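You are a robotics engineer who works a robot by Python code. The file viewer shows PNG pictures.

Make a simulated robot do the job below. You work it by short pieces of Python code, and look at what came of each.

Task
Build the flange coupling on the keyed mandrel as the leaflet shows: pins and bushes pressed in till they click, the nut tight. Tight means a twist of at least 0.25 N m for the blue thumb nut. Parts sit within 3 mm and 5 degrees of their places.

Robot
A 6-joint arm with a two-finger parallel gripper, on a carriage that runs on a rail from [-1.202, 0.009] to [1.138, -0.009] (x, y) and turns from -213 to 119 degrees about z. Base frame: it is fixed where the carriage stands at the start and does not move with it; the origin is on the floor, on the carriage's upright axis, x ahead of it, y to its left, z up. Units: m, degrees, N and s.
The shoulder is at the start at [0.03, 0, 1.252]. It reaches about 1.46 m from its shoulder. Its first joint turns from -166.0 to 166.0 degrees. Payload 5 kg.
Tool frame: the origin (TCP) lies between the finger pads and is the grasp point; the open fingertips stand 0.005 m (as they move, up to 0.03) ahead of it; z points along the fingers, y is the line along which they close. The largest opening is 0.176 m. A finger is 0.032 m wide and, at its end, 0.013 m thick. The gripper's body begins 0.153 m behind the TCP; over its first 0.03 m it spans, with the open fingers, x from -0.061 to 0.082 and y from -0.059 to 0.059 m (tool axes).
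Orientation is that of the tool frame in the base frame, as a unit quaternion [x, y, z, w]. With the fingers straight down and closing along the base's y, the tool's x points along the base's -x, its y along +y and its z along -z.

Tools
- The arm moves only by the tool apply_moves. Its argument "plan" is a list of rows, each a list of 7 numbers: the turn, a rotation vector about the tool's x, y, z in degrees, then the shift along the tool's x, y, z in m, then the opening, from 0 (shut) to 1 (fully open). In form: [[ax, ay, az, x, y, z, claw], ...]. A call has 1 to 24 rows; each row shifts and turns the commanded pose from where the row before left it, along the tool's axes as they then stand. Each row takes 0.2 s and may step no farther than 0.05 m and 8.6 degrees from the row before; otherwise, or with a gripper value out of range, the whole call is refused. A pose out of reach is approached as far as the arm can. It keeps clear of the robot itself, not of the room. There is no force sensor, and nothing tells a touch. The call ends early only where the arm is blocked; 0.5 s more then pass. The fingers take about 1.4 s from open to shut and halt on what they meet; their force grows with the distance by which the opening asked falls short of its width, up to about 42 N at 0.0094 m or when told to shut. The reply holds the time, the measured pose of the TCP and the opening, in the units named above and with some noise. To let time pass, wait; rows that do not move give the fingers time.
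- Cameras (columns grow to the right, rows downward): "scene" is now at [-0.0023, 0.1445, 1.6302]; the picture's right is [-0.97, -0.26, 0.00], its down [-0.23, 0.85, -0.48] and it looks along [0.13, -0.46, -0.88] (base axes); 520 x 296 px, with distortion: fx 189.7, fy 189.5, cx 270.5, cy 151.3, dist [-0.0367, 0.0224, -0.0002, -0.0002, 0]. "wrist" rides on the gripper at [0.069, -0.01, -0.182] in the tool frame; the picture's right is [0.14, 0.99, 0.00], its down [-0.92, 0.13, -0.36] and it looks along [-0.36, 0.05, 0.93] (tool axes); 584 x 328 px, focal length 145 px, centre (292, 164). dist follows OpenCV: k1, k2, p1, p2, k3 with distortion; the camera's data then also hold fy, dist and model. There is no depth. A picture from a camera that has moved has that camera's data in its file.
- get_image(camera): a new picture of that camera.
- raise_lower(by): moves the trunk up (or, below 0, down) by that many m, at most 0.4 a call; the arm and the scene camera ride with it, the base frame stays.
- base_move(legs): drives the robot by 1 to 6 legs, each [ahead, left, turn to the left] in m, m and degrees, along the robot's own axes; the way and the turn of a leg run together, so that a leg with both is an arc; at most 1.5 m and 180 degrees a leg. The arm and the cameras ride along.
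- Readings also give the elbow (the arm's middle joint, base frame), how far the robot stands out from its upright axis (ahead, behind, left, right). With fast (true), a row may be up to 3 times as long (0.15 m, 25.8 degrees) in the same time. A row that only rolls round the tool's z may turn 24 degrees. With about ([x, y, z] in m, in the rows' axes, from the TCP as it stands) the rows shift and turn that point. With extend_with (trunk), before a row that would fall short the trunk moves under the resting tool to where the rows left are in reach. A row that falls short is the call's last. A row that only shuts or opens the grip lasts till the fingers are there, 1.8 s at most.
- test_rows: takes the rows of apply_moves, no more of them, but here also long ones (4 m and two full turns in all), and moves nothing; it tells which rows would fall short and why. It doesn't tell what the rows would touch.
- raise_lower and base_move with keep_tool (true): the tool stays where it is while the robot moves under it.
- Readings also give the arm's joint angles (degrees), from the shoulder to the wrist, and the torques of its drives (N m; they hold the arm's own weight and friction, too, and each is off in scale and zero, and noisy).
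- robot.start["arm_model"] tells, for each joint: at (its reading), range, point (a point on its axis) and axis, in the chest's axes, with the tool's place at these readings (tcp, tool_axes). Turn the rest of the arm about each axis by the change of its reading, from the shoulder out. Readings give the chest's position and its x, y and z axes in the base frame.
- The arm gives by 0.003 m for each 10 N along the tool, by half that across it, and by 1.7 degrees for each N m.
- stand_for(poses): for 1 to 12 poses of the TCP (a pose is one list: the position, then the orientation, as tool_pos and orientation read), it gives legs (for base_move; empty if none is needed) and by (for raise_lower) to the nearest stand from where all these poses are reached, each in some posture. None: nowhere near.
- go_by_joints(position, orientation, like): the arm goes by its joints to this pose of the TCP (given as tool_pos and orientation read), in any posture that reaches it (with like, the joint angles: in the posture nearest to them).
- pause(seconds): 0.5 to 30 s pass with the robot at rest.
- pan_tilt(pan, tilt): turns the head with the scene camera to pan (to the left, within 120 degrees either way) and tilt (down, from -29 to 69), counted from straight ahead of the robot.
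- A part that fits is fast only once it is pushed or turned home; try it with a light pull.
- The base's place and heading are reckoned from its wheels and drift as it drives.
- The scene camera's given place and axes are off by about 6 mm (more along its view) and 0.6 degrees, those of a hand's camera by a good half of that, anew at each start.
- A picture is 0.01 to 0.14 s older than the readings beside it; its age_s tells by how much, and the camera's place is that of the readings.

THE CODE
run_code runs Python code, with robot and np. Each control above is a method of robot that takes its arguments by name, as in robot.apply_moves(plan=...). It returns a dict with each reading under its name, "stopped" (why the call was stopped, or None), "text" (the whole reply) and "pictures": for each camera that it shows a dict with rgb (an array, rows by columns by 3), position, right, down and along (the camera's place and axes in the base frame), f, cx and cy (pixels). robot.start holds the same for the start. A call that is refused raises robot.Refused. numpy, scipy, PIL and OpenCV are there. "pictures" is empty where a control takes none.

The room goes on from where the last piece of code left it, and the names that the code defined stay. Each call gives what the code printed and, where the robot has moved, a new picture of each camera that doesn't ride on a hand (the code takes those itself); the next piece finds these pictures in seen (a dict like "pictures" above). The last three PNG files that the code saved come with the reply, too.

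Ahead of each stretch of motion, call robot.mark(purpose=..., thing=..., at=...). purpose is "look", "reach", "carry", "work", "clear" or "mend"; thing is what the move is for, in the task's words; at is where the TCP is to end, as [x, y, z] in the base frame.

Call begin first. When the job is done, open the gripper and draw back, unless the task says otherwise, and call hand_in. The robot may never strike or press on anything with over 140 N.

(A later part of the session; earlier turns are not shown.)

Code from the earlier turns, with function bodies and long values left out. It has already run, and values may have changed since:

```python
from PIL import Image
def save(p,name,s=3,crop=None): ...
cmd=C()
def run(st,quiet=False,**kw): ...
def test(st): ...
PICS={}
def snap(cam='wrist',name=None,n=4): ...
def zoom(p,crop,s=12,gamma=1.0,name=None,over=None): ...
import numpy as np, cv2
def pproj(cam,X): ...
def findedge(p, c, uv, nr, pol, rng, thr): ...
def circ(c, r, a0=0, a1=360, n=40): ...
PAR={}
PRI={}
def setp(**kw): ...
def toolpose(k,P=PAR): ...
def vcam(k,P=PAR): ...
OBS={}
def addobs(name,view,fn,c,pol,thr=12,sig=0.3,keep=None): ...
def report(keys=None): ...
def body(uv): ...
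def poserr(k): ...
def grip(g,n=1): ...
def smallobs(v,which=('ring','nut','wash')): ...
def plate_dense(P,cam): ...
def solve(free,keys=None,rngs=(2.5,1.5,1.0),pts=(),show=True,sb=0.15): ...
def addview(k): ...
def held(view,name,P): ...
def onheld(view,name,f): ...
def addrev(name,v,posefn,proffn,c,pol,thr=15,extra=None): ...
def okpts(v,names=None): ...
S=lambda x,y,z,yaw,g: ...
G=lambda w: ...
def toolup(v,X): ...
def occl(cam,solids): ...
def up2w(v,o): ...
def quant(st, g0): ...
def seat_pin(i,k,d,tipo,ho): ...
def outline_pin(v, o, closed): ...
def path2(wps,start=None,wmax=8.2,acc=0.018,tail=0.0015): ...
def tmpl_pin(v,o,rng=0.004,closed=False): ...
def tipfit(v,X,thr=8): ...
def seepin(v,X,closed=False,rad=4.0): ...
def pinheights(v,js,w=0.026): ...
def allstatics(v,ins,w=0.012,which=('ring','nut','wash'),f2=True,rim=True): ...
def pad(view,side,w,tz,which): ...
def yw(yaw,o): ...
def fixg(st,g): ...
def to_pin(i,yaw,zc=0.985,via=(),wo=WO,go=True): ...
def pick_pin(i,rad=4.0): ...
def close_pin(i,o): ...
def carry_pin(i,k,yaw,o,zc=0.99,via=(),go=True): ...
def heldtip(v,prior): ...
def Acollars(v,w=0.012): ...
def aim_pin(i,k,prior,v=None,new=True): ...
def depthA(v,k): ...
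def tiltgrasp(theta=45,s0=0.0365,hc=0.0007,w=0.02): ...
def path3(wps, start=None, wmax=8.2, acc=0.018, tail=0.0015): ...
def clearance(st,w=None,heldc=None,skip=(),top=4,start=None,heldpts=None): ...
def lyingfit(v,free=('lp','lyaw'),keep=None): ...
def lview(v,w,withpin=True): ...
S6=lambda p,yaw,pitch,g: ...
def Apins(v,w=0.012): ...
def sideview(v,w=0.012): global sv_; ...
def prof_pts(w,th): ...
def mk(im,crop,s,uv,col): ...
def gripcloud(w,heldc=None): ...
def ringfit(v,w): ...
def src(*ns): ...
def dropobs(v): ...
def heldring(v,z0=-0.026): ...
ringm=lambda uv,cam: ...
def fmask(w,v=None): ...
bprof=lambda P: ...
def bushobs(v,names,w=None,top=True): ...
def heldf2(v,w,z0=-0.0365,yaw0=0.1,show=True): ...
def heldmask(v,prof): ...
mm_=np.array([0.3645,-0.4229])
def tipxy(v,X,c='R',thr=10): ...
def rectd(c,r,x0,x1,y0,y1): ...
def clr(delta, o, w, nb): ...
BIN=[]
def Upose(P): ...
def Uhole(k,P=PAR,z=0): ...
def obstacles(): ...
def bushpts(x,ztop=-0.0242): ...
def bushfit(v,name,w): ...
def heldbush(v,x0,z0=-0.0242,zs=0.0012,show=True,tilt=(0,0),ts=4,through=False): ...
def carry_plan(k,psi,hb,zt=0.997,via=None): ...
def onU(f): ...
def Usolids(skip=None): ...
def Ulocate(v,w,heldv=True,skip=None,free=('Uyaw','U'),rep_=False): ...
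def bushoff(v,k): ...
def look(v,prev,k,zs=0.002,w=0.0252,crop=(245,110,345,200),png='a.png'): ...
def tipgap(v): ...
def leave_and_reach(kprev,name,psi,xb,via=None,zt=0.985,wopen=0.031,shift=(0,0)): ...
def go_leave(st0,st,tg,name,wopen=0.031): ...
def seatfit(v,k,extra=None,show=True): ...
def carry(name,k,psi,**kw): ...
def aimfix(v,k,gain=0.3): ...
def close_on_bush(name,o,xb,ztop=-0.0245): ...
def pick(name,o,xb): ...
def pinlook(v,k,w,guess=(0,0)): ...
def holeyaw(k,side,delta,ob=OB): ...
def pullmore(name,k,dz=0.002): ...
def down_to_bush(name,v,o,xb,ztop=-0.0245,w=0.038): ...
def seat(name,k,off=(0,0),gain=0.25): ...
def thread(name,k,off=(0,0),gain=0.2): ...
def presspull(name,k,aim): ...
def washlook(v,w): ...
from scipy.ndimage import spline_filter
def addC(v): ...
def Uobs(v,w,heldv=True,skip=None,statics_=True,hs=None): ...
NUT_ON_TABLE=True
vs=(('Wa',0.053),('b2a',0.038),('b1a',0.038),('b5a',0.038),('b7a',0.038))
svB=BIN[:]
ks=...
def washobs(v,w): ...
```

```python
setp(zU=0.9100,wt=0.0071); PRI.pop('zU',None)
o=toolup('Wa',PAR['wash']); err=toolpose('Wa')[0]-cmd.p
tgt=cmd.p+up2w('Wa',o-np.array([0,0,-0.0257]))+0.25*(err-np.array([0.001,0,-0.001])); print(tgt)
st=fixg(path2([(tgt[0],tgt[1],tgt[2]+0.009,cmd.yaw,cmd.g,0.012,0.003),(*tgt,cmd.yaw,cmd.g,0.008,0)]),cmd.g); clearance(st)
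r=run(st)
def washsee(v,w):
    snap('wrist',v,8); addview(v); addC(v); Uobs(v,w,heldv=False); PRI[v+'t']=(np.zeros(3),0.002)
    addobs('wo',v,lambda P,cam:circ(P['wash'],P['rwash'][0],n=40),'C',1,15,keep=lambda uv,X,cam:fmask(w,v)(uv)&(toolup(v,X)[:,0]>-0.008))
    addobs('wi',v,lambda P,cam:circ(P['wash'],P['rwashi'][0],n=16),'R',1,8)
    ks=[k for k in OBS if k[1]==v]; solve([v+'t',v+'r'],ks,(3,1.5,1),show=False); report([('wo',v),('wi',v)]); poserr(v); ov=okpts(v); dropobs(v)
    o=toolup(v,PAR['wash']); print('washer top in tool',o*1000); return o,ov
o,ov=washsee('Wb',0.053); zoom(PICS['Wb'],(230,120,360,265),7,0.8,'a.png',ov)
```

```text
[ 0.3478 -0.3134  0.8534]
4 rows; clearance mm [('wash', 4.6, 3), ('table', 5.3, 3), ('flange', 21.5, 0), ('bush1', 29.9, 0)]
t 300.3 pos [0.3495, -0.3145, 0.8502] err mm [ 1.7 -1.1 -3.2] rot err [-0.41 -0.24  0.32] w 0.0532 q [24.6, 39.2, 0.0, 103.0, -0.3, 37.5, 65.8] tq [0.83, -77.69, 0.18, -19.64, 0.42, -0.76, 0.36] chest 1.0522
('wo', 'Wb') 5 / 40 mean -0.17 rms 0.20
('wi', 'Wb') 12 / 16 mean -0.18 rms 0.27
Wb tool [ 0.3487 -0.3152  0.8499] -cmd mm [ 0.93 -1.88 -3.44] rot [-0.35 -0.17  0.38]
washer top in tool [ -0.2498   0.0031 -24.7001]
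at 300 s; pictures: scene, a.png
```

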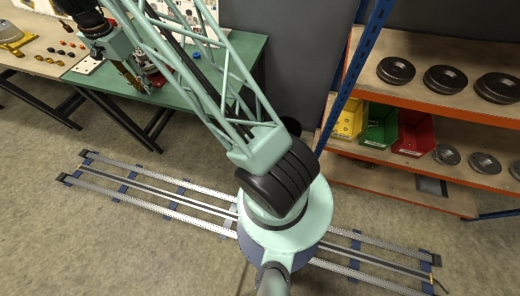

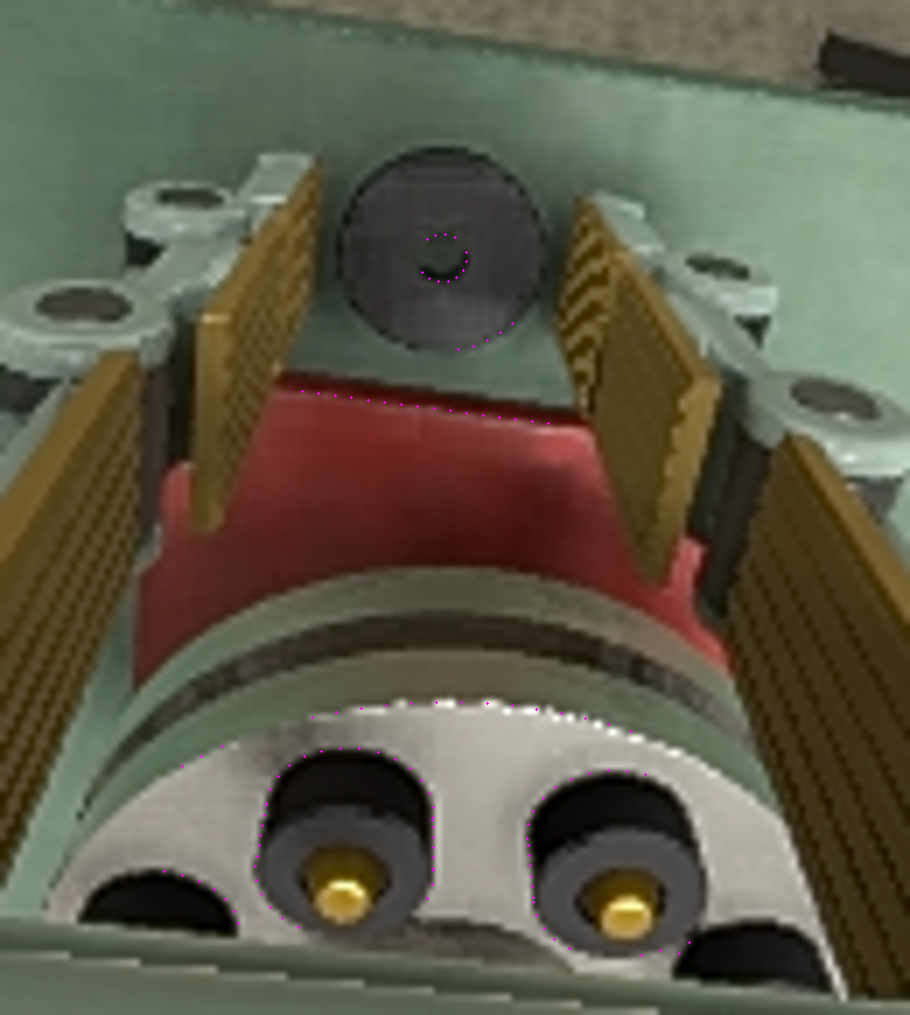

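```python
r=grip(G(0.035)); assert 0.039<r['gripper_width']<0.044
v='Wc'; snap('wrist',v,6); addview(v); zoom(PICS[v],(260,130,330,185),12,0.7,'b.png')
g=cmd.g; psi=-25; aim=mm_-np.array([0.0016,0.0002]); p=cmd.p
robot.mark(purpose='carry',thing='washer',at=[float(aim[0]),float(aim[1]),0.971])
st=fixg(path2([(p[0],p[1],0.95,-90,g,0.03,0.02),(p[0]+0.002,p[1]-0.015,1.018,-68,g,0.04,0.03),(aim[0],aim[1],1.018,psi,g,0.04,0.012),(aim[0],aim[1],1.0005,psi,g,0.01,0)],acc=0.014),g)
hp=np.array([[r_*np.cos(a),r_*np.sin(a),-0.032] for r_ in (0.0052,0.01,0.015,0.021) for a in np.radians(np.arange(0,360,15))])
c=clearance(st,w=0.042,heldpts=hp,skip=('table','wash')); assert c>0.003
r=run(st)
v='Wd'; snap('wrist',v,8); addview(v); zoom(PICS[v],(235,105,355,205),9,0.8,'a.png')
```

```text
t 301.0 pos [0.3494, -0.3144, 0.8502] err mm [ 1.6 -1.  -3.2] rot err [-0.41 -0.24  0.32] w 0.0437 q [24.6, 39.2, 0.0, 103.0, -0.3, 37.5, 65.8] tq [0.49, -78.17, -0.52, -20.08, 0.3, -0.8, 0.25] chest 1.0522
16 rows; clearance mm [('stud', 5.5, 15), ('flange', 19.0, 3), ('bush2', 27.3, 4), ('hub', 30.0, 15)]
t 304.5 pos [0.364, -0.4225, 0.9977] err mm [ 1.1  0.6 -2.8] rot err [-0.25 -0.06 -0.07] w 0.0437 q [30.9, 35.7, 0.0, 87.8, -0.3, 56.3, -5.3] tq [-0.45, -79.02, 0.6, -24.36, 0.16, -1.02, 0.21] chest 1.0522
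at 305 s; pictures: scene, b.png, a.png
```

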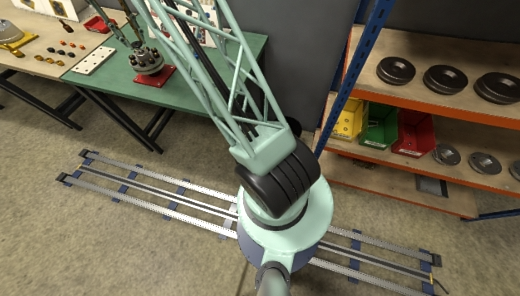

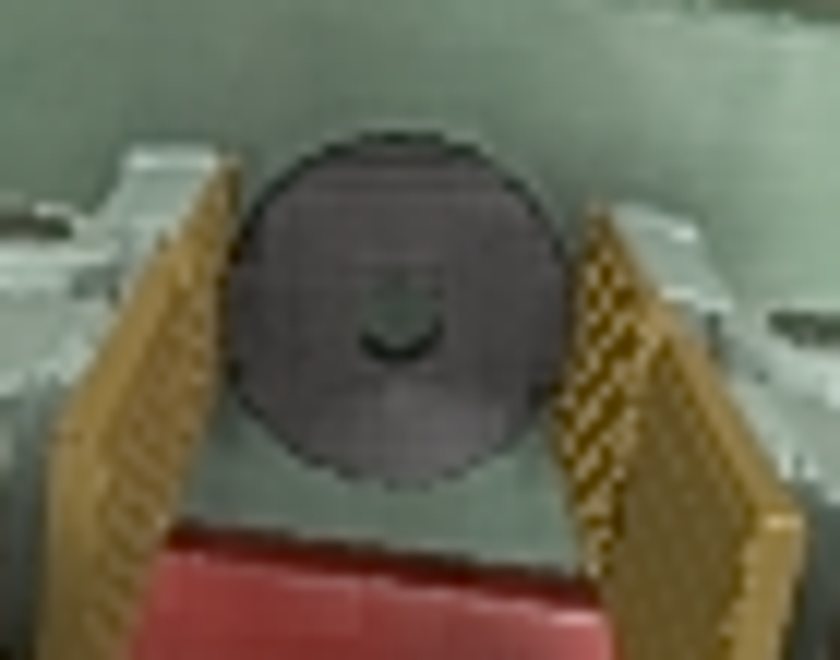

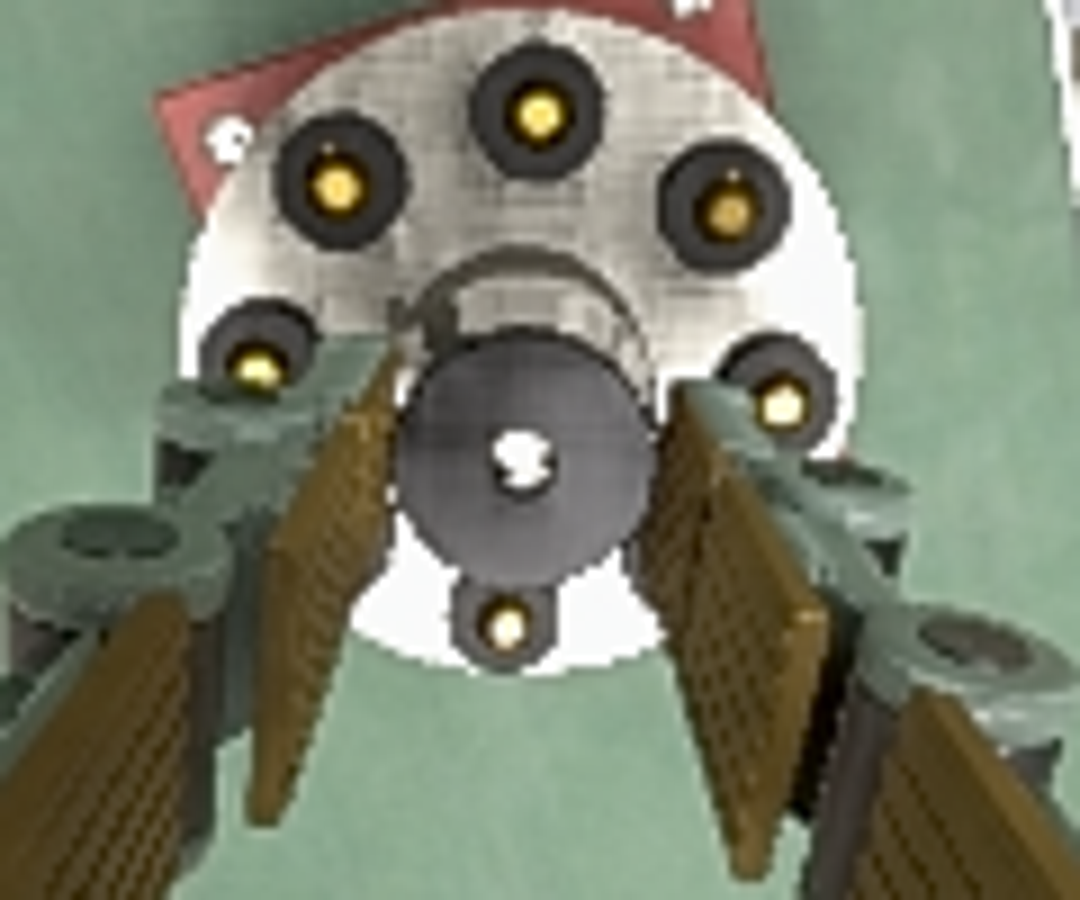

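```python
def heldwash(v,z0=-0.0247,zs=0.0007,c='G'):
    n=v+'H'; setp(**{n+'p':[-0.0003,0,z0],n+'tilt':[0,0],n+'yaw':0}); PRI[n+'p']=(np.array([-0.0003,0,z0]),np.array([0.003,0.001,zs])); PRI[n+'tilt']=(np.zeros(2),np.array([0.3,3]))
    def pose(P): t,R=held(v,n,P); return t,R.as_matrix()
    addrev('Ho',v,pose,lambda P:[(0.022,-0.007),(0.022,-0.0008),(0.0212,0)],c,1,14,lambda uv,X,cam:np.abs(toolup(v,X)[:,1])<0.019)
    addobs('Hi',v,onheld(v,n,lambda P:circ([0,0,0],P['rwashi'][0],-60,60,8)),'R',1,8); OBS[('Hi',v)]['sb']=0.3
    ks=[('Ho',v),('Hi',v)]; solve([n+'p',n+'tilt'],ks,(2.5,1.5,1)); report(ks); ov=okpts(v,('H',))
    for k in ks: OBS.pop(k)
    return ov
def Uloc2(v,w,hs):
    Uobs(v,w,hs=hs); PRI[v+'t']=(np.zeros(3),0.002); PRI['Uyaw']=(PAR['Uyaw'].copy(),0.3); PRI['U']=(mm_.copy(),0.0002)
    ks=[k for k in OBS if k[1]==v]; solve([v+'t',v+'r','Uyaw','U'],ks,(3,1.5,1),show=['Uyaw','U']); poserr(v); ov=okpts(v); dropobs(v); return ov
ov=heldwash('Wc'); zoom(PICS['Wc'],(260,130,330,185),12,0.7,'b.png',ov)
v='Wd'; ov=heldwash(v); ov+=Uloc2(v,0.0437,[(held(v,v+'H',PAR)[0],[(0.0225,-0.007),(0.0225,0)])])
t,R=held(v,v+'H',PAR); print('washer top',t,'off',(t[:2]-mm_)*1000)
zoom(PICS[v],(235,105,355,205),9,0.8,'a.png',ov)
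zoom(PICS[v],(280,145,306,169),36,1.0,'c.png',[pproj(vcam(v),circ([*mm_,0.9625],0.004,n=40)[0]),pproj(vcam(v),circ(t,0.0052,n=60)[0]),pproj(vcam(v),circ(t-[0,0,0.007],0.0052,n=20)[0])])
```

```text
WcHp [-0.00018, -1e-05, -0.02468] +- [0.00033, 0.00018, 0.00067]
WcHtilt [-0.00434, 0.11039] +- [0.29873, 2.37833]
('Ho', 'Wc') 17 / 96 mean 0.01 rms 0.17
('Hi', 'Wc') 8 / 8 mean -0.05 rms 0.08
WdHp [-0.0001, -1e-05, -0.02484] +- [0.00033, 0.0002, 0.00067]
WdHtilt [-0.00086, 1.86131] +- [0.29906, 2.41612]
('Ho', 'Wd') 14 / 96 mean 0.17 rms 0.24
('Hi', 'Wd') 8 / 8 mean -0.34 rms 0.37
Uyaw [24.17931] +- [0.1013]
U [0.36447, -0.42293] +- [0.00014, 0.00016]
Wd tool [ 0.3644 -0.4221  0.9989] -cmd mm [ 1.46  1.   -1.56] rot [-0.33  0.01 -0.03]
washer top [ 0.3643 -0.4222  0.9741] off [-0.2426  0.6912]
at 305 s; pictures: b.png, a.png, c.png
```

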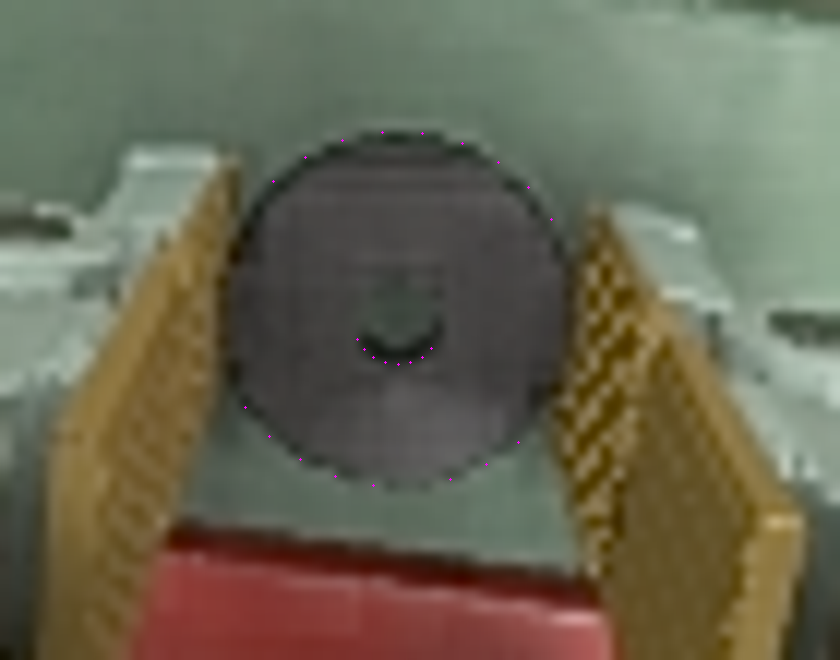

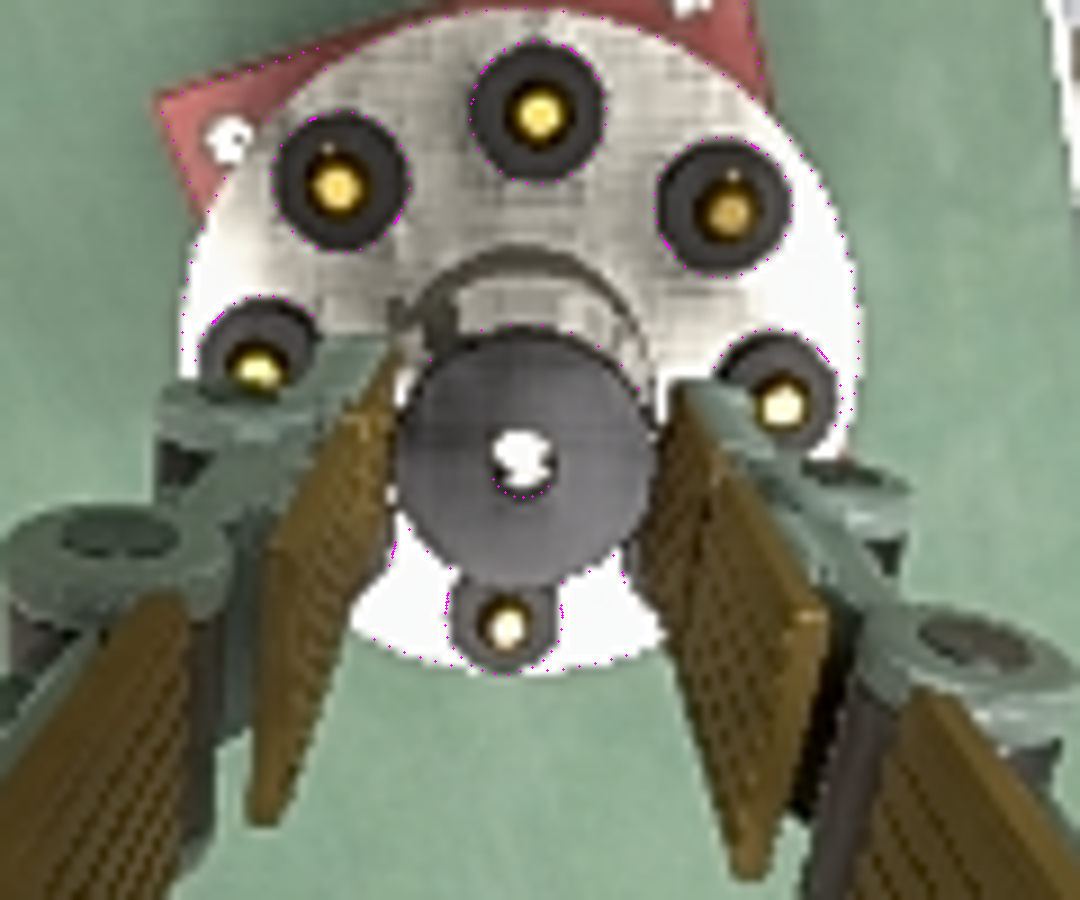

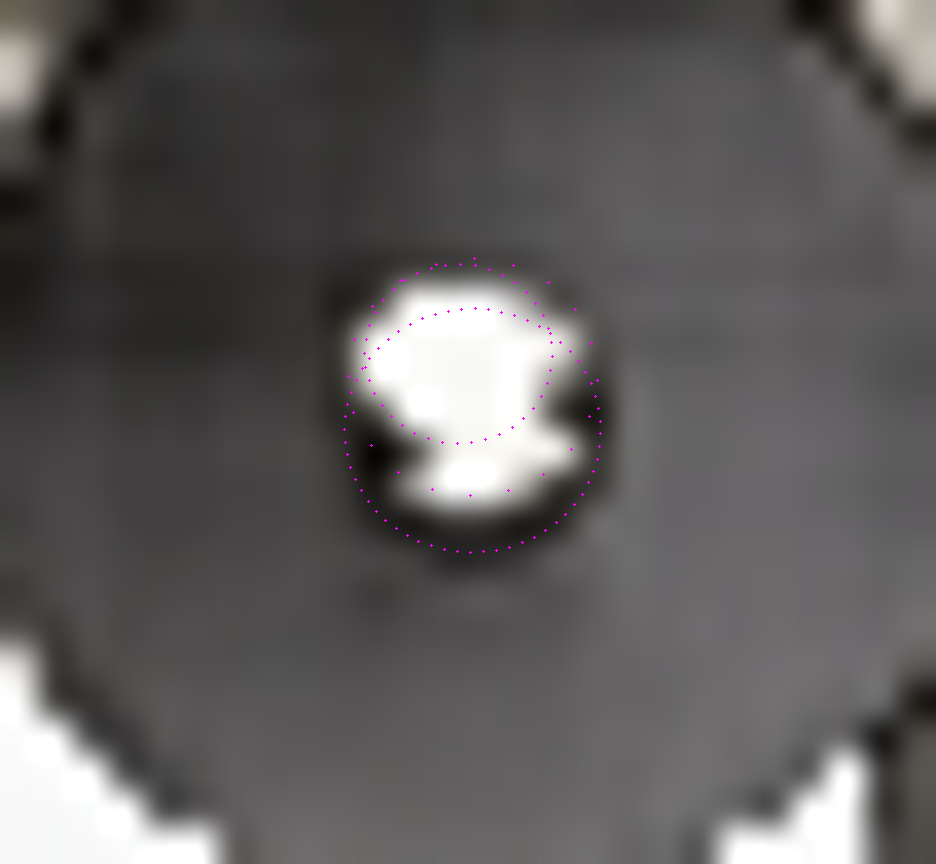

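```python
aim=cmd.p[:2]+np.array([0.0002,-0.0006]); g=cmd.g
r=run([S(aim[0],aim[1],z,cmd.yaw,g) for z in (0.9995,0.997,0.994,0.991,0.988)])
v='We'; snap('wrist',v,8); addview(v); ov=heldwash(v,zs=0.002); ov+=Uloc2(v,0.0437,[(held(v,v+'H',PAR)[0],[(0.0225,-0.007),(0.0225,0)])])
t,R=held(v,v+'H',PAR); print('washer top',t,'off',(t[:2]-mm_)*1000)
zoom(PICS[v],(255,120,335,190),12,0.8,'a.png',ov)
```

```text
t 305.8 pos [0.364, -0.4216, 0.986] err mm [ 0.9  2.1 -2. ] rot err [-0.14 -0.09 -0.07] w 0.0437 q [31.0, 36.3, 0.0, 88.3, -0.2, 55.3, -5.4] tq [1.96, -80.44, -0.36, -24.42, 0.29, -0.74, 0.33] chest 1.0522
WeHp [8e-05, 0.00029, -0.02494] +- [0.00051, 0.00021, 0.00156]
WeHtilt [-0.00473, 1.90422] +- [0.29887, 2.41902]
('Ho', 'We') 17 / 96 mean 0.11 rms 0.37
('Hi', 'We') 8 / 8 mean -0.75 rms 0.76
Uyaw [24.15685] +- [0.09515]
U [0.36449, -0.42292] +- [0.00014, 0.00015]
We tool [ 0.3644 -0.4235  0.9867] -cmd mm [ 1.31  0.2  -1.33] rot [-0.21  0.   -0.04]
washer top [ 0.3646 -0.4234  0.9617] off [ 0.1025 -0.4672]
at 306 s; pictures: scene, a.png
```

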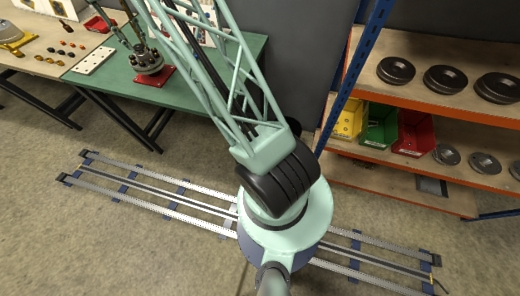

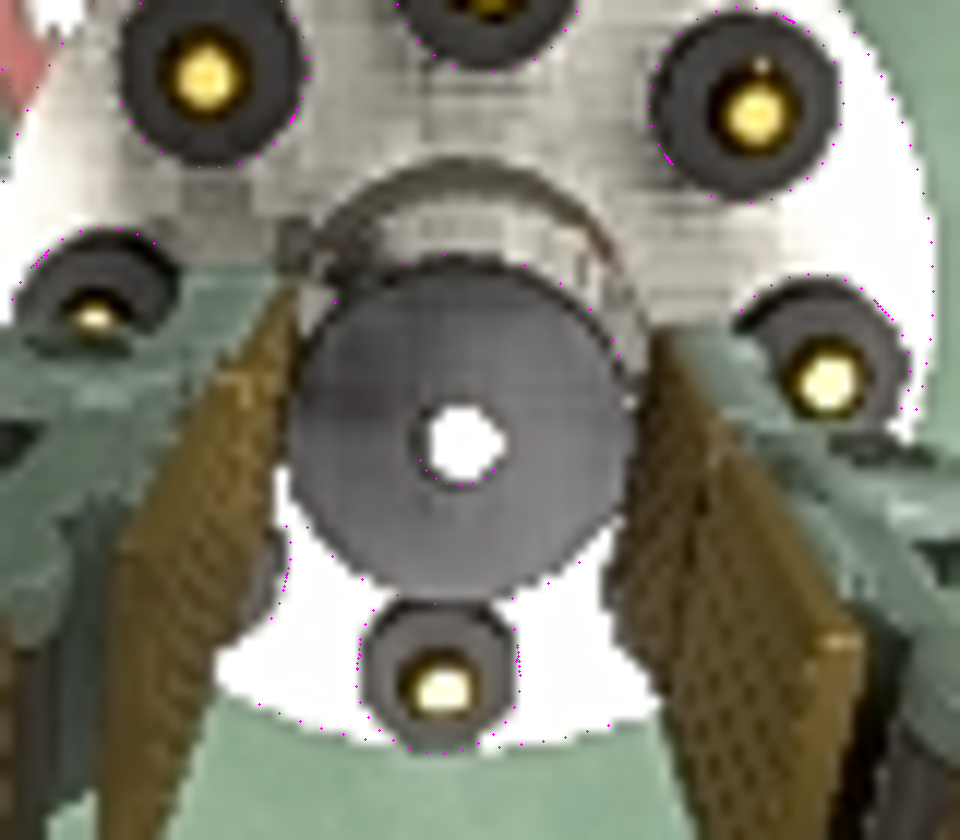

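```python
aim=cmd.p[:2]+np.array([0,0.0003])
r=run(fixg(path2([(aim[0],aim[1],0.9713,cmd.yaw,g,0.007,0)]),g))
v='Wf'; snap('wrist',v,8); addview(v); ov=heldwash(v,zs=0.001); ov+=Uloc2(v,0.0437,[(held(v,v+'H',PAR)[0],[(0.0225,-0.007),(0.0225,0)])])
t,R=held(v,v+'H',PAR); print('washer top',t,'off',(t[:2]-mm_)*1000)
a=zoom(PICS['b7a'],(50,8,120,68),9,0.8); b=zoom(PICS['F3'],(105,80,175,140),9,1.0); Image.fromarray(np.hstack([a,b])).save('a.png')
zoom(PICS['b2a'],(555,218,584,247),32,1.0,'b.png',[pproj(vcam('b2a'),np.array([[*mm_,z_] for z_ in np.arange(0.936,0.963,0.002)]))])
zoom(PICS[v],(255,120,335,190),12,0.8,'c.png',ov)
```

```text
t 306.8 pos [0.3642, -0.4235, 0.972] err mm [ 1.1 -0.1  0.7] rot err [-0.14 -0.09 -0.07] w 0.0437 q [31.0, 37.0, 0.0, 89.0, -0.2, 53.8, -5.5] tq [1.7, -78.18, 0.09, -22.44, 0.31, -1.25, 0.17] chest 1.0522
WfHp [-0.00016, 7e-05, -0.02488] +- [0.00037, 0.00022, 0.00092]
WfHtilt [-0.00112, -0.01802] +- [0.29906, 2.36112]
('Ho', 'Wf') 19 / 96 mean 0.09 rms 0.20
('Hi', 'Wf') 1 / 8 mean -0.03 rms 0.03
Uyaw [24.17688] +- [0.09138]
U [0.36452, -0.42294] +- [0.00014, 0.00015]
Wf tool [ 0.3645 -0.4234  0.9716] -cmd mm [ 1.39 -0.01  0.34] rot [-0.19  0.04 -0.01]
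washer top [ 0.3644 -0.4234  0.9468] off [-0.1423 -0.4678]
at 307 s; pictures: scene, a.png, b.png, c.png
```

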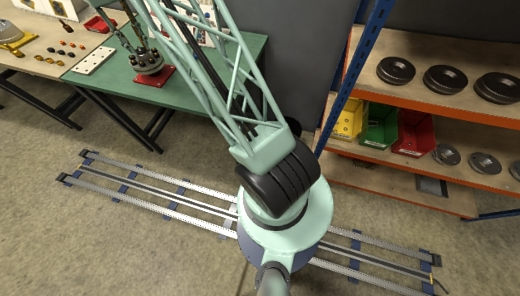

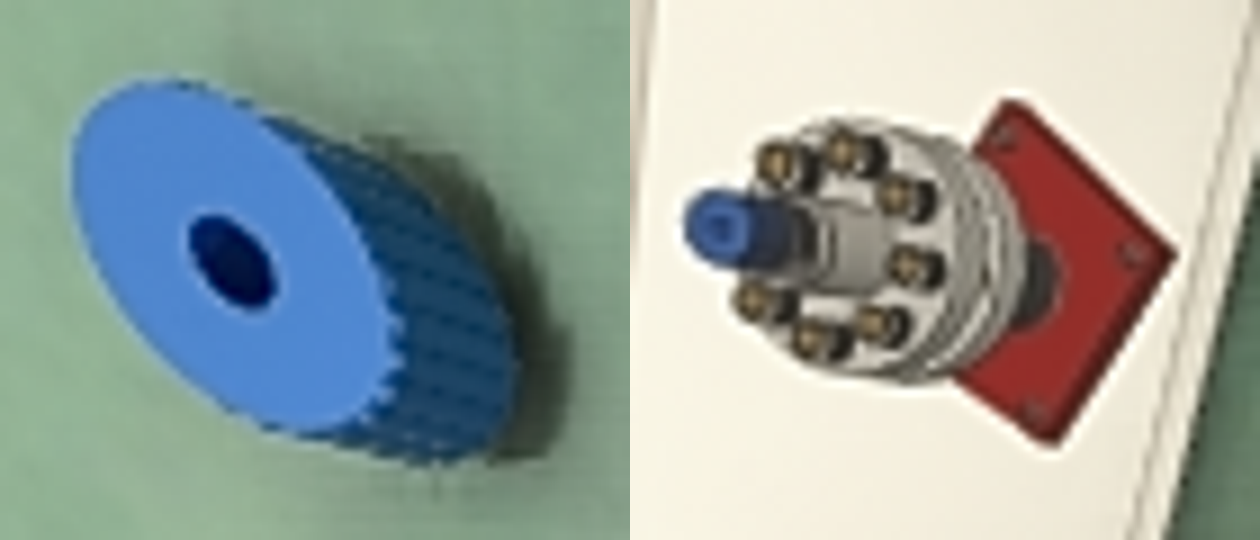

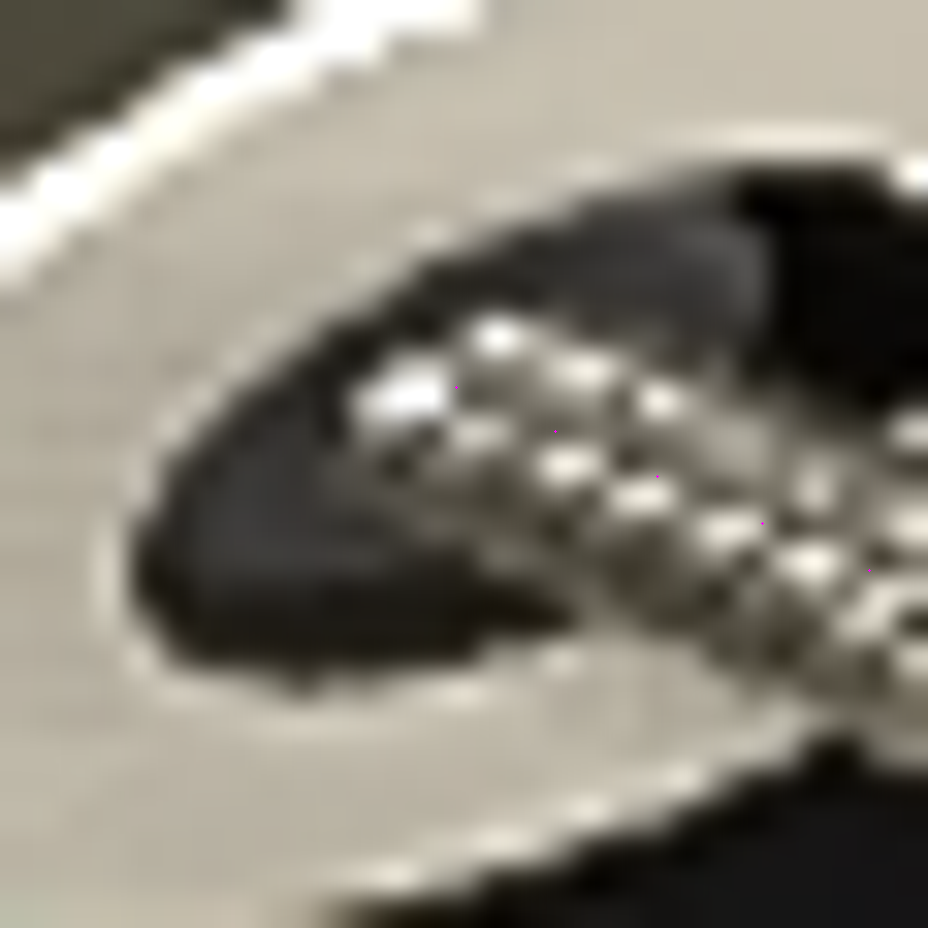

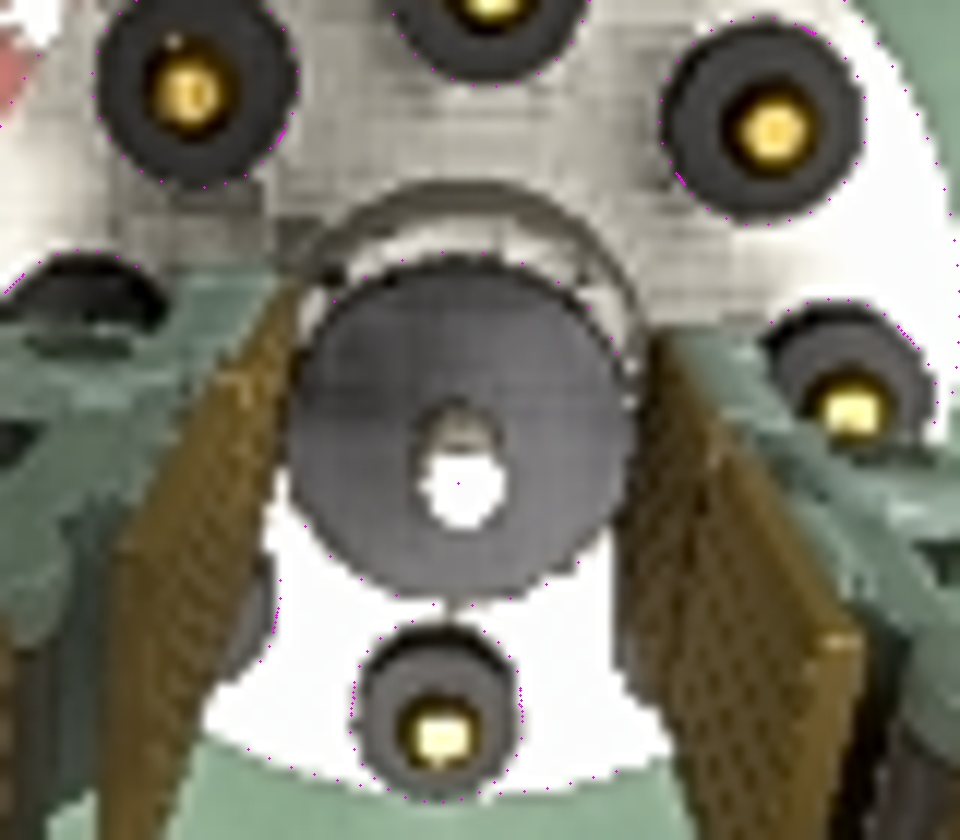

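```python
p0=cmd.p.copy(); go=G(0.052); psi=55; tg=PAR['nut'][:2]-np.array([0.0015,0.0])
_ob=obstacles
def obstacles():
    o=_ob(); o['wash']=(*mm_,0.022,0.946)
    if not NUT_ON_TABLE: o.pop('nut')
    return o
st0=[S(p0[0],p0[1],0.9715,cmd.yaw,go)]*2
st=fixg(path2([(p0[0],p0[1],1.012,cmd.yaw,go,0.025,0.014),(0.30,-0.51,1.005,15,go,0.045,0.04),(tg[0],tg[1],0.94,psi,go,0.045,0.028),(tg[0],tg[1],0.885,psi,go,0.025,0)],start=st0[-1]),go)
c=clearance(st,start=st0[-1],top=5); test(st0+st); assert c>0.002
robot.mark(purpose='clear',thing='washer',at=[float(p0[0]),float(p0[1]),1.01])
r=run(st0); assert r['gripper_width']>0.05
snap('wrist','Wg',6); addview('Wg'); zoom(PICS['Wg'],(255,120,335,190),12,0.8,'a.png')
robot.mark(purpose='reach',thing='blue thumb nut',at=[float(tg[0]),float(tg[1]),0.854])
r=run(st)
v='Na'; snap('wrist',v,8); addview(v); save(PICS[v],'b.png',2.5); zoom(PICS[v],(260,125,330,180),14,0.8,'c.png')
```

```text
16 rows; clearance mm [('wash', 3.0, 0), ('hub', 5.3, 0), ('stud', 15.9, 3), ('nut', 19.3, 15), ('in5', 20.6, 0)]
18 every row is in reach
t 307.8 pos [0.3644, -0.423, 0.9704] err mm [ 1.3  0.4 -1.1] rot err [-0.16 -0.2   0.4 ] w 0.0519 q [31.1, 37.0, 0.0, 89.2, -0.1, 53.6, -6.0] tq [0.04, -79.28, 0.16, -23.07, 0.24, -0.93, 0.31] chest 1.0522
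t 311.4 pos [0.2329, -0.5971, 0.8843] err mm [ 3.   1.3 -0.7] rot err [-0.05  0.1   0.28] w 0.0519 q [46.0, 41.7, 0.0, 91.7, -0.1, 46.6, -100.8] tq [-1.22, -82.06, -0.3, -22.24, 0.37, -0.96, 0.23] chest 1.0522
at 311 s; pictures: scene, a.png, b.png, c.png
```

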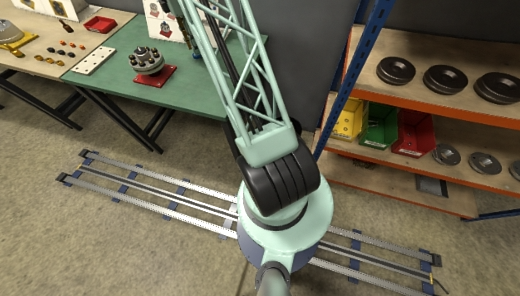

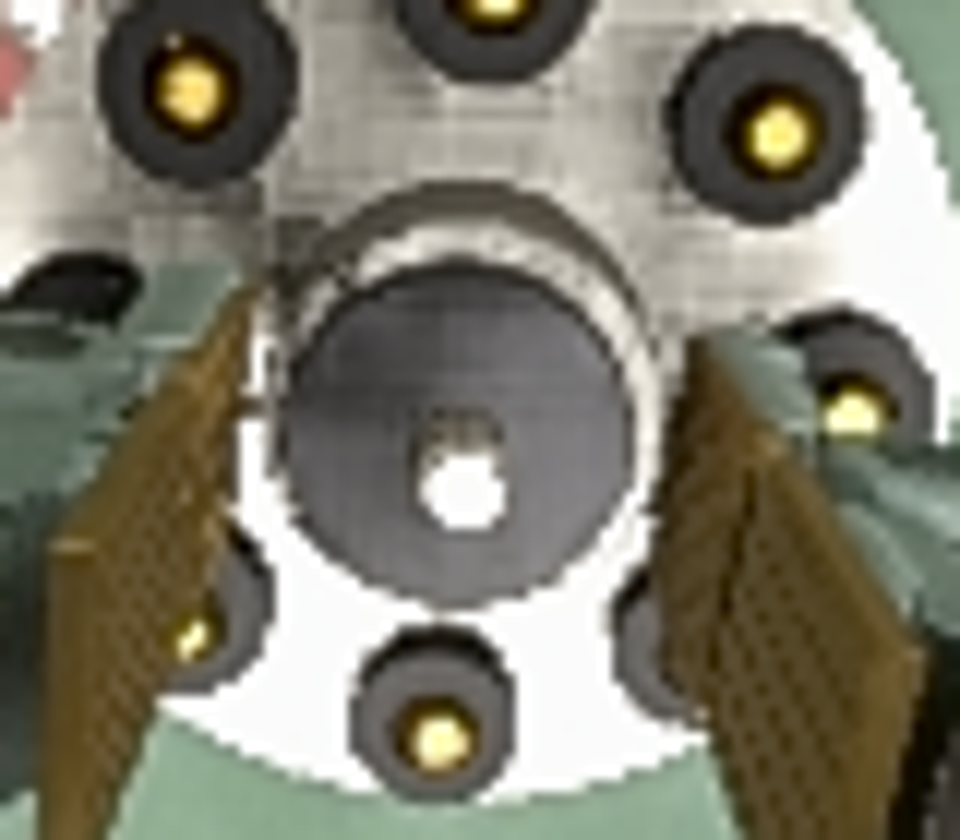

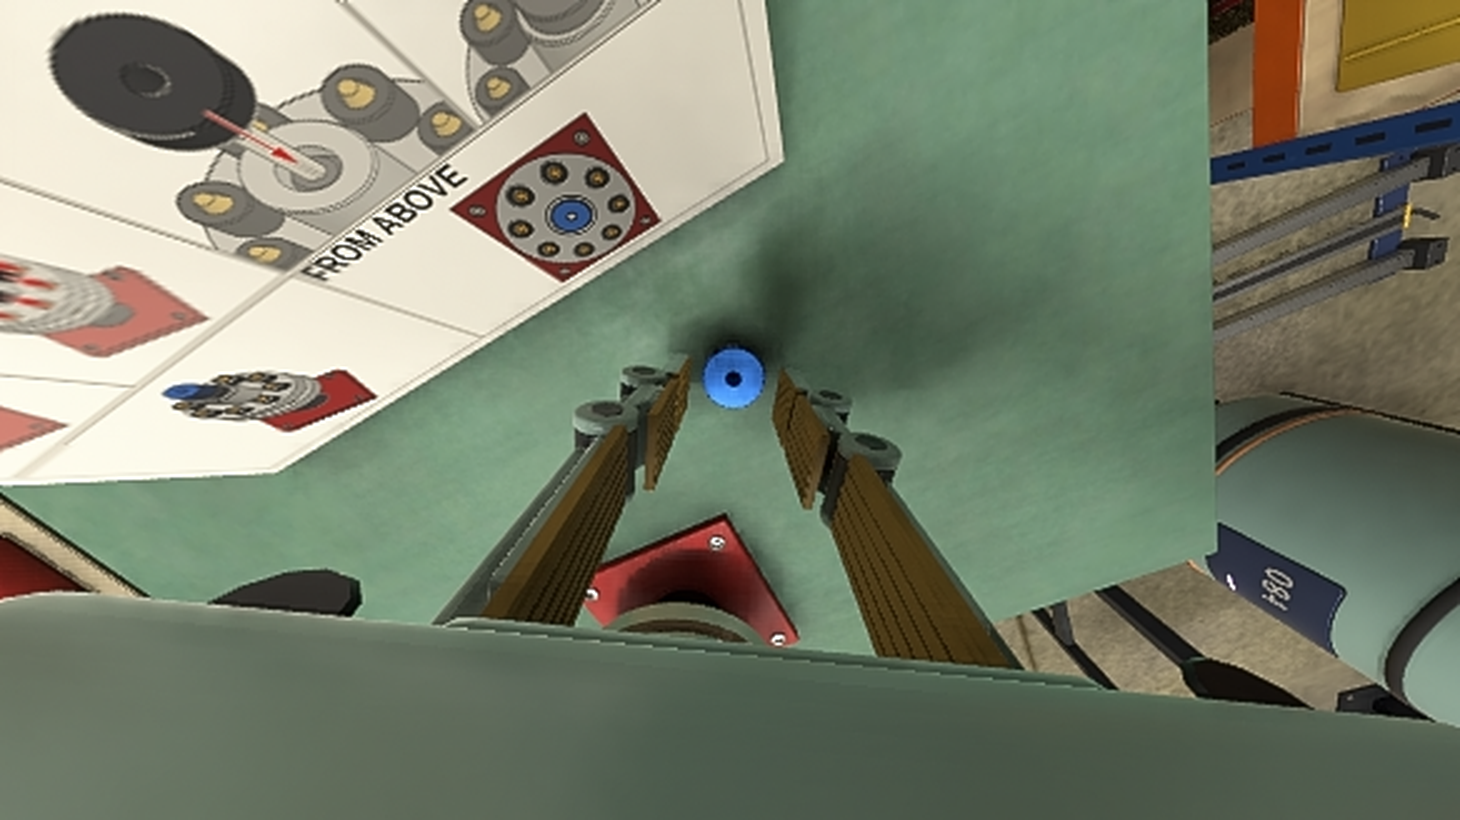

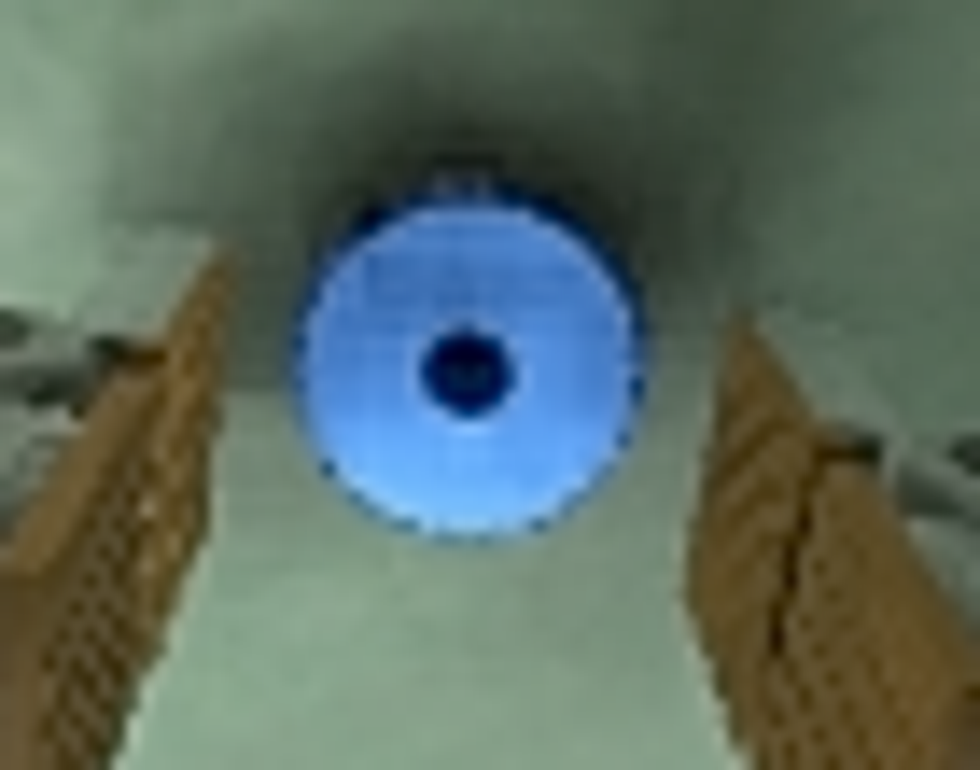

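```python
setp(rni=0.005,nh=0.018,rns=0.0195)
def nutobs(v,w=None,side=True):
    kp=(lambda uv,X,cam:fmask(w,v)(uv)) if w else (lambda uv,X,cam:body(uv))
    addobs('nt',v,lambda P,cam:circ(P['nut'],P['rnut'][0],n=48),'B',-1,15,keep=kp); addobs('ni',v,lambda P,cam:circ(P['nut'],P['rni'][0],n=16),'B',1,20,keep=kp)
    ks=[('nt',v),('ni',v)]
    if side:
        addrev('ns',v,lambda P:(P['nut'],np.eye(3)),lambda P:[(P['rns'][0],-P['nh'][0]),(P['rns'][0],-0.001)],'G',1,10,lambda uv,X,cam:X[:,2]<PAR['nut'][2]-0.003); ks.append(('ns',v))
    return ks
ks=nutobs('Na',0.052,False)+nutobs('b7a')+nutobs('R1',None,False)+nutobs('R0',None,False)+nutobs('F3',None,False)+nutobs('F0',0.072,False)
addobs('plate','Na',plate_dense,'R',-1,10,keep=lambda uv,X,cam:fmask(0.052,'Na')(uv)&(uv[:,1]<236)); ks.append(('plate','Na')); PRI['Nat']=(np.zeros(3),0.0012)
PRI.pop('nut',None); solve(['nut','rnut','rni','nh','rns','Nat','Nar'],ks,(3,1.5,1)); report(ks); poserr('Na'); o=toolup('Na',PAR['nut']); print(o*1000)
zoom(PICS['b7a'],(50,8,120,68),12,0.8,'a.png',okpts('b7a',('n',))); zoom(PICS['Na'],(260,125,330,180),14,0.8,'b.png',okpts('Na',('n',)))
for k_ in ks: OBS.pop(k_)
```

```text
nut [0.23158, -0.5984, 0.83667] +- [4e-05, 4e-05, 7e-05]
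rnut [0.01925] +- [9e-05]
rni [0.00516] +- [0.0001]
nh [0.02205] +- [0.00026]
rns [0.01964] +- [0.00023]
Nat [0.00101, -0.00118, 0.00011] +- [0.00015, 0.00024, 0.00075]
Nar [0.00281, -0.00785, -0.04185] +- [0.07858, 0.0787, 0.05264]
('nt', 'Na') 48 / 48 mean 0.02 rms 0.19
('ni', 'Na') 16 / 16 mean 0.05 rms 0.15
('nt', 'b7a') 40 / 48 mean -0.30 rms 0.57
('ni', 'b7a') 16 / 16 mean 0.01 rms 0.30
('ns', 'b7a') 20 / 68 mean 0.00 rms 0.37
('nt', 'R1') 48 / 48 mean 0.09 rms 0.19
('ni', 'R1') 16 / 16 mean -0.06 rms 0.23
('nt', 'R0') 48 / 48 mean 0.09 rms 0.17
('ni', 'R0') 16 / 16 mean -0.06 rms 0.12
('nt', 'F3') 48 / 48 mean 0.23 rms 0.40
('ni', 'F3') 16 / 16 mean 0.06 rms 0.26
('nt', 'F0') 0 / 48 mean 0.00 rms 0.00
('ni', 'F0') 0 / 16 mean 0.00 rms 0.00
('plate', 'Na') 41 / 160 mean -0.08 rms 0.16
Na tool [ 0.233  -0.5973  0.8842] -cmd mm [ 3.11  1.03 -0.85] rot [-0.03  0.13  0.22]
[ -1.6159   0.4956 -47.4873]
at 311 s; pictures: a.png, b.png
```

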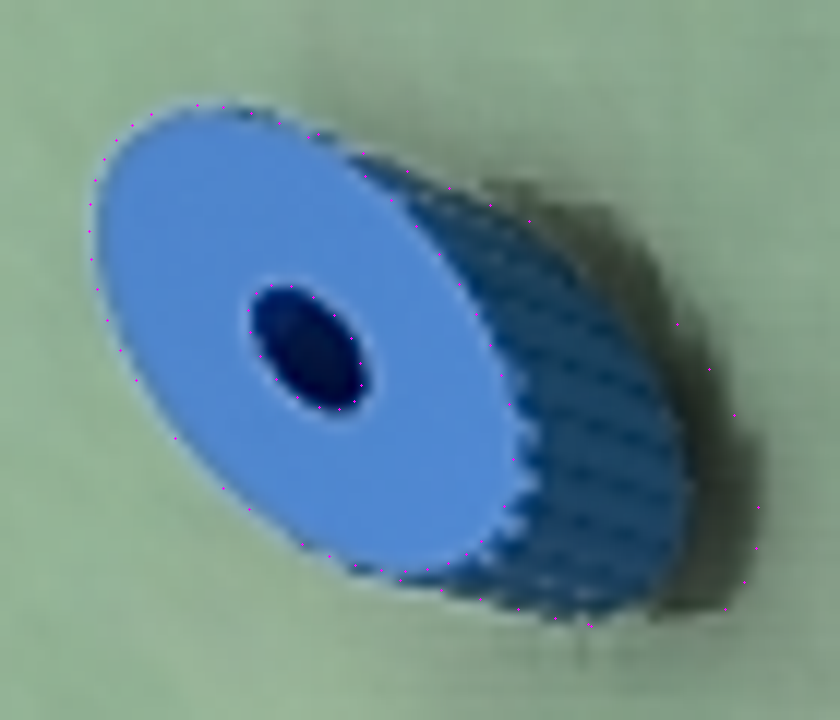

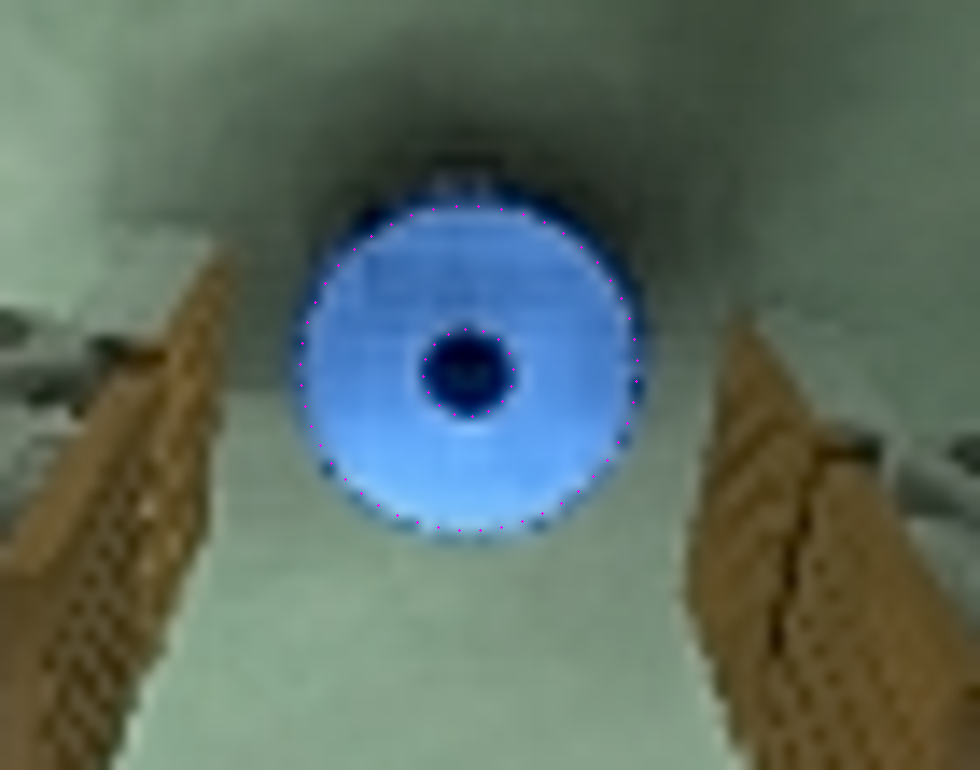

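```python
PAR['nut'][2]=0.8362; o=toolup('Na',PAR['nut']); err=toolpose('Na')[0]-cmd.p
tgt=cmd.p+up2w('Na',o-np.array([0,0,-0.0185]))+0.25*(err-np.array([0.0015,0.0003,-0.001])); print(tgt)
st=fixg(path2([(tgt[0],tgt[1],tgt[2]+0.014,cmd.yaw,cmd.g,0.015,0.003),(*tgt,cmd.yaw,cmd.g,0.01,0)]),cmd.g); clearance(st)
r=run(st)
def heldnut(v,z0=-0.0185,zs=0.001,show=True,ts=1.0):
    n=v+'H'; setp(**{n+'p':[0,0,z0],n+'tilt':[0,0],n+'yaw':0}); PRI[n+'p']=(np.array([0,0,z0]),np.array([0.004,0.003,zs])); PRI[n+'tilt']=(np.zeros(2),np.array([0.3,ts]))
    addobs('Ho',v,onheld(v,n,lambda P:circ([0,0,0],P['rnut'][0],n=60)),'B',-1,12,keep=lambda uv,X,cam:toolup(v,X)[:,0]<0.012)
    addobs('Hr',v,onheld(v,n,lambda P:circ([0,0,0],P['rnut'][0]+0.0003,-50,50,14)),'R',1,25); OBS[('Hr',v)]['sb']=0.3
    addobs('Hi',v,onheld(v,n,lambda P:circ([0,0,0],P['rni'][0],n=20)),'B',1,20)
    ks=[('Ho',v),('Hi',v),('Hr',v)]; solve([n+'p',n+'tilt'],ks,(3,1.5,1),show=show)
    if show: report(ks)
    ov=okpts(v,('H',))
    for k in ks: OBS.pop(k)
    return ov
v='Nb'; snap('wrist',v,6); addview(v); ov=heldnut(v,0.8362-toolpose(v)[0][2],0.0007); zoom(PICS[v],(260,128,330,188),14,0.8,'a.png',ov)
```

```text
[ 0.2289 -0.5992  0.8556]
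4 rows; clearance mm [('nut', 4.4, 1), ('table', 7.5, 3), ('bush5', 132.2, 3), ('flange', 133.8, 3)]
t 312.5 pos [0.2304, -0.5999, 0.8543] err mm [ 1.5 -0.7 -1.3] rot err [-0.05  0.1   0.28] w 0.0519 q [46.2, 43.5, 0.0, 92.4, -0.1, 44.2, -101.0] tq [1.49, -83.56, 0.25, -22.43, 0.25, -0.83, 0.37] chest 1.0522
NbHp [0.00099, 0.00026, -0.01777] +- [0.00025, 9e-05, 0.00067]
NbHtilt [0.0048, -0.17728] +- [0.29663, 0.93432]
('Ho', 'Nb') 41 / 60 mean -0.13 rms 0.19
('Hi', 'Nb') 20 / 20 mean 0.03 rms 0.14
('Hr', 'Nb') 1 / 14 mean -0.99 rms 0.99
at 313 s; pictures: scene, a.png
```

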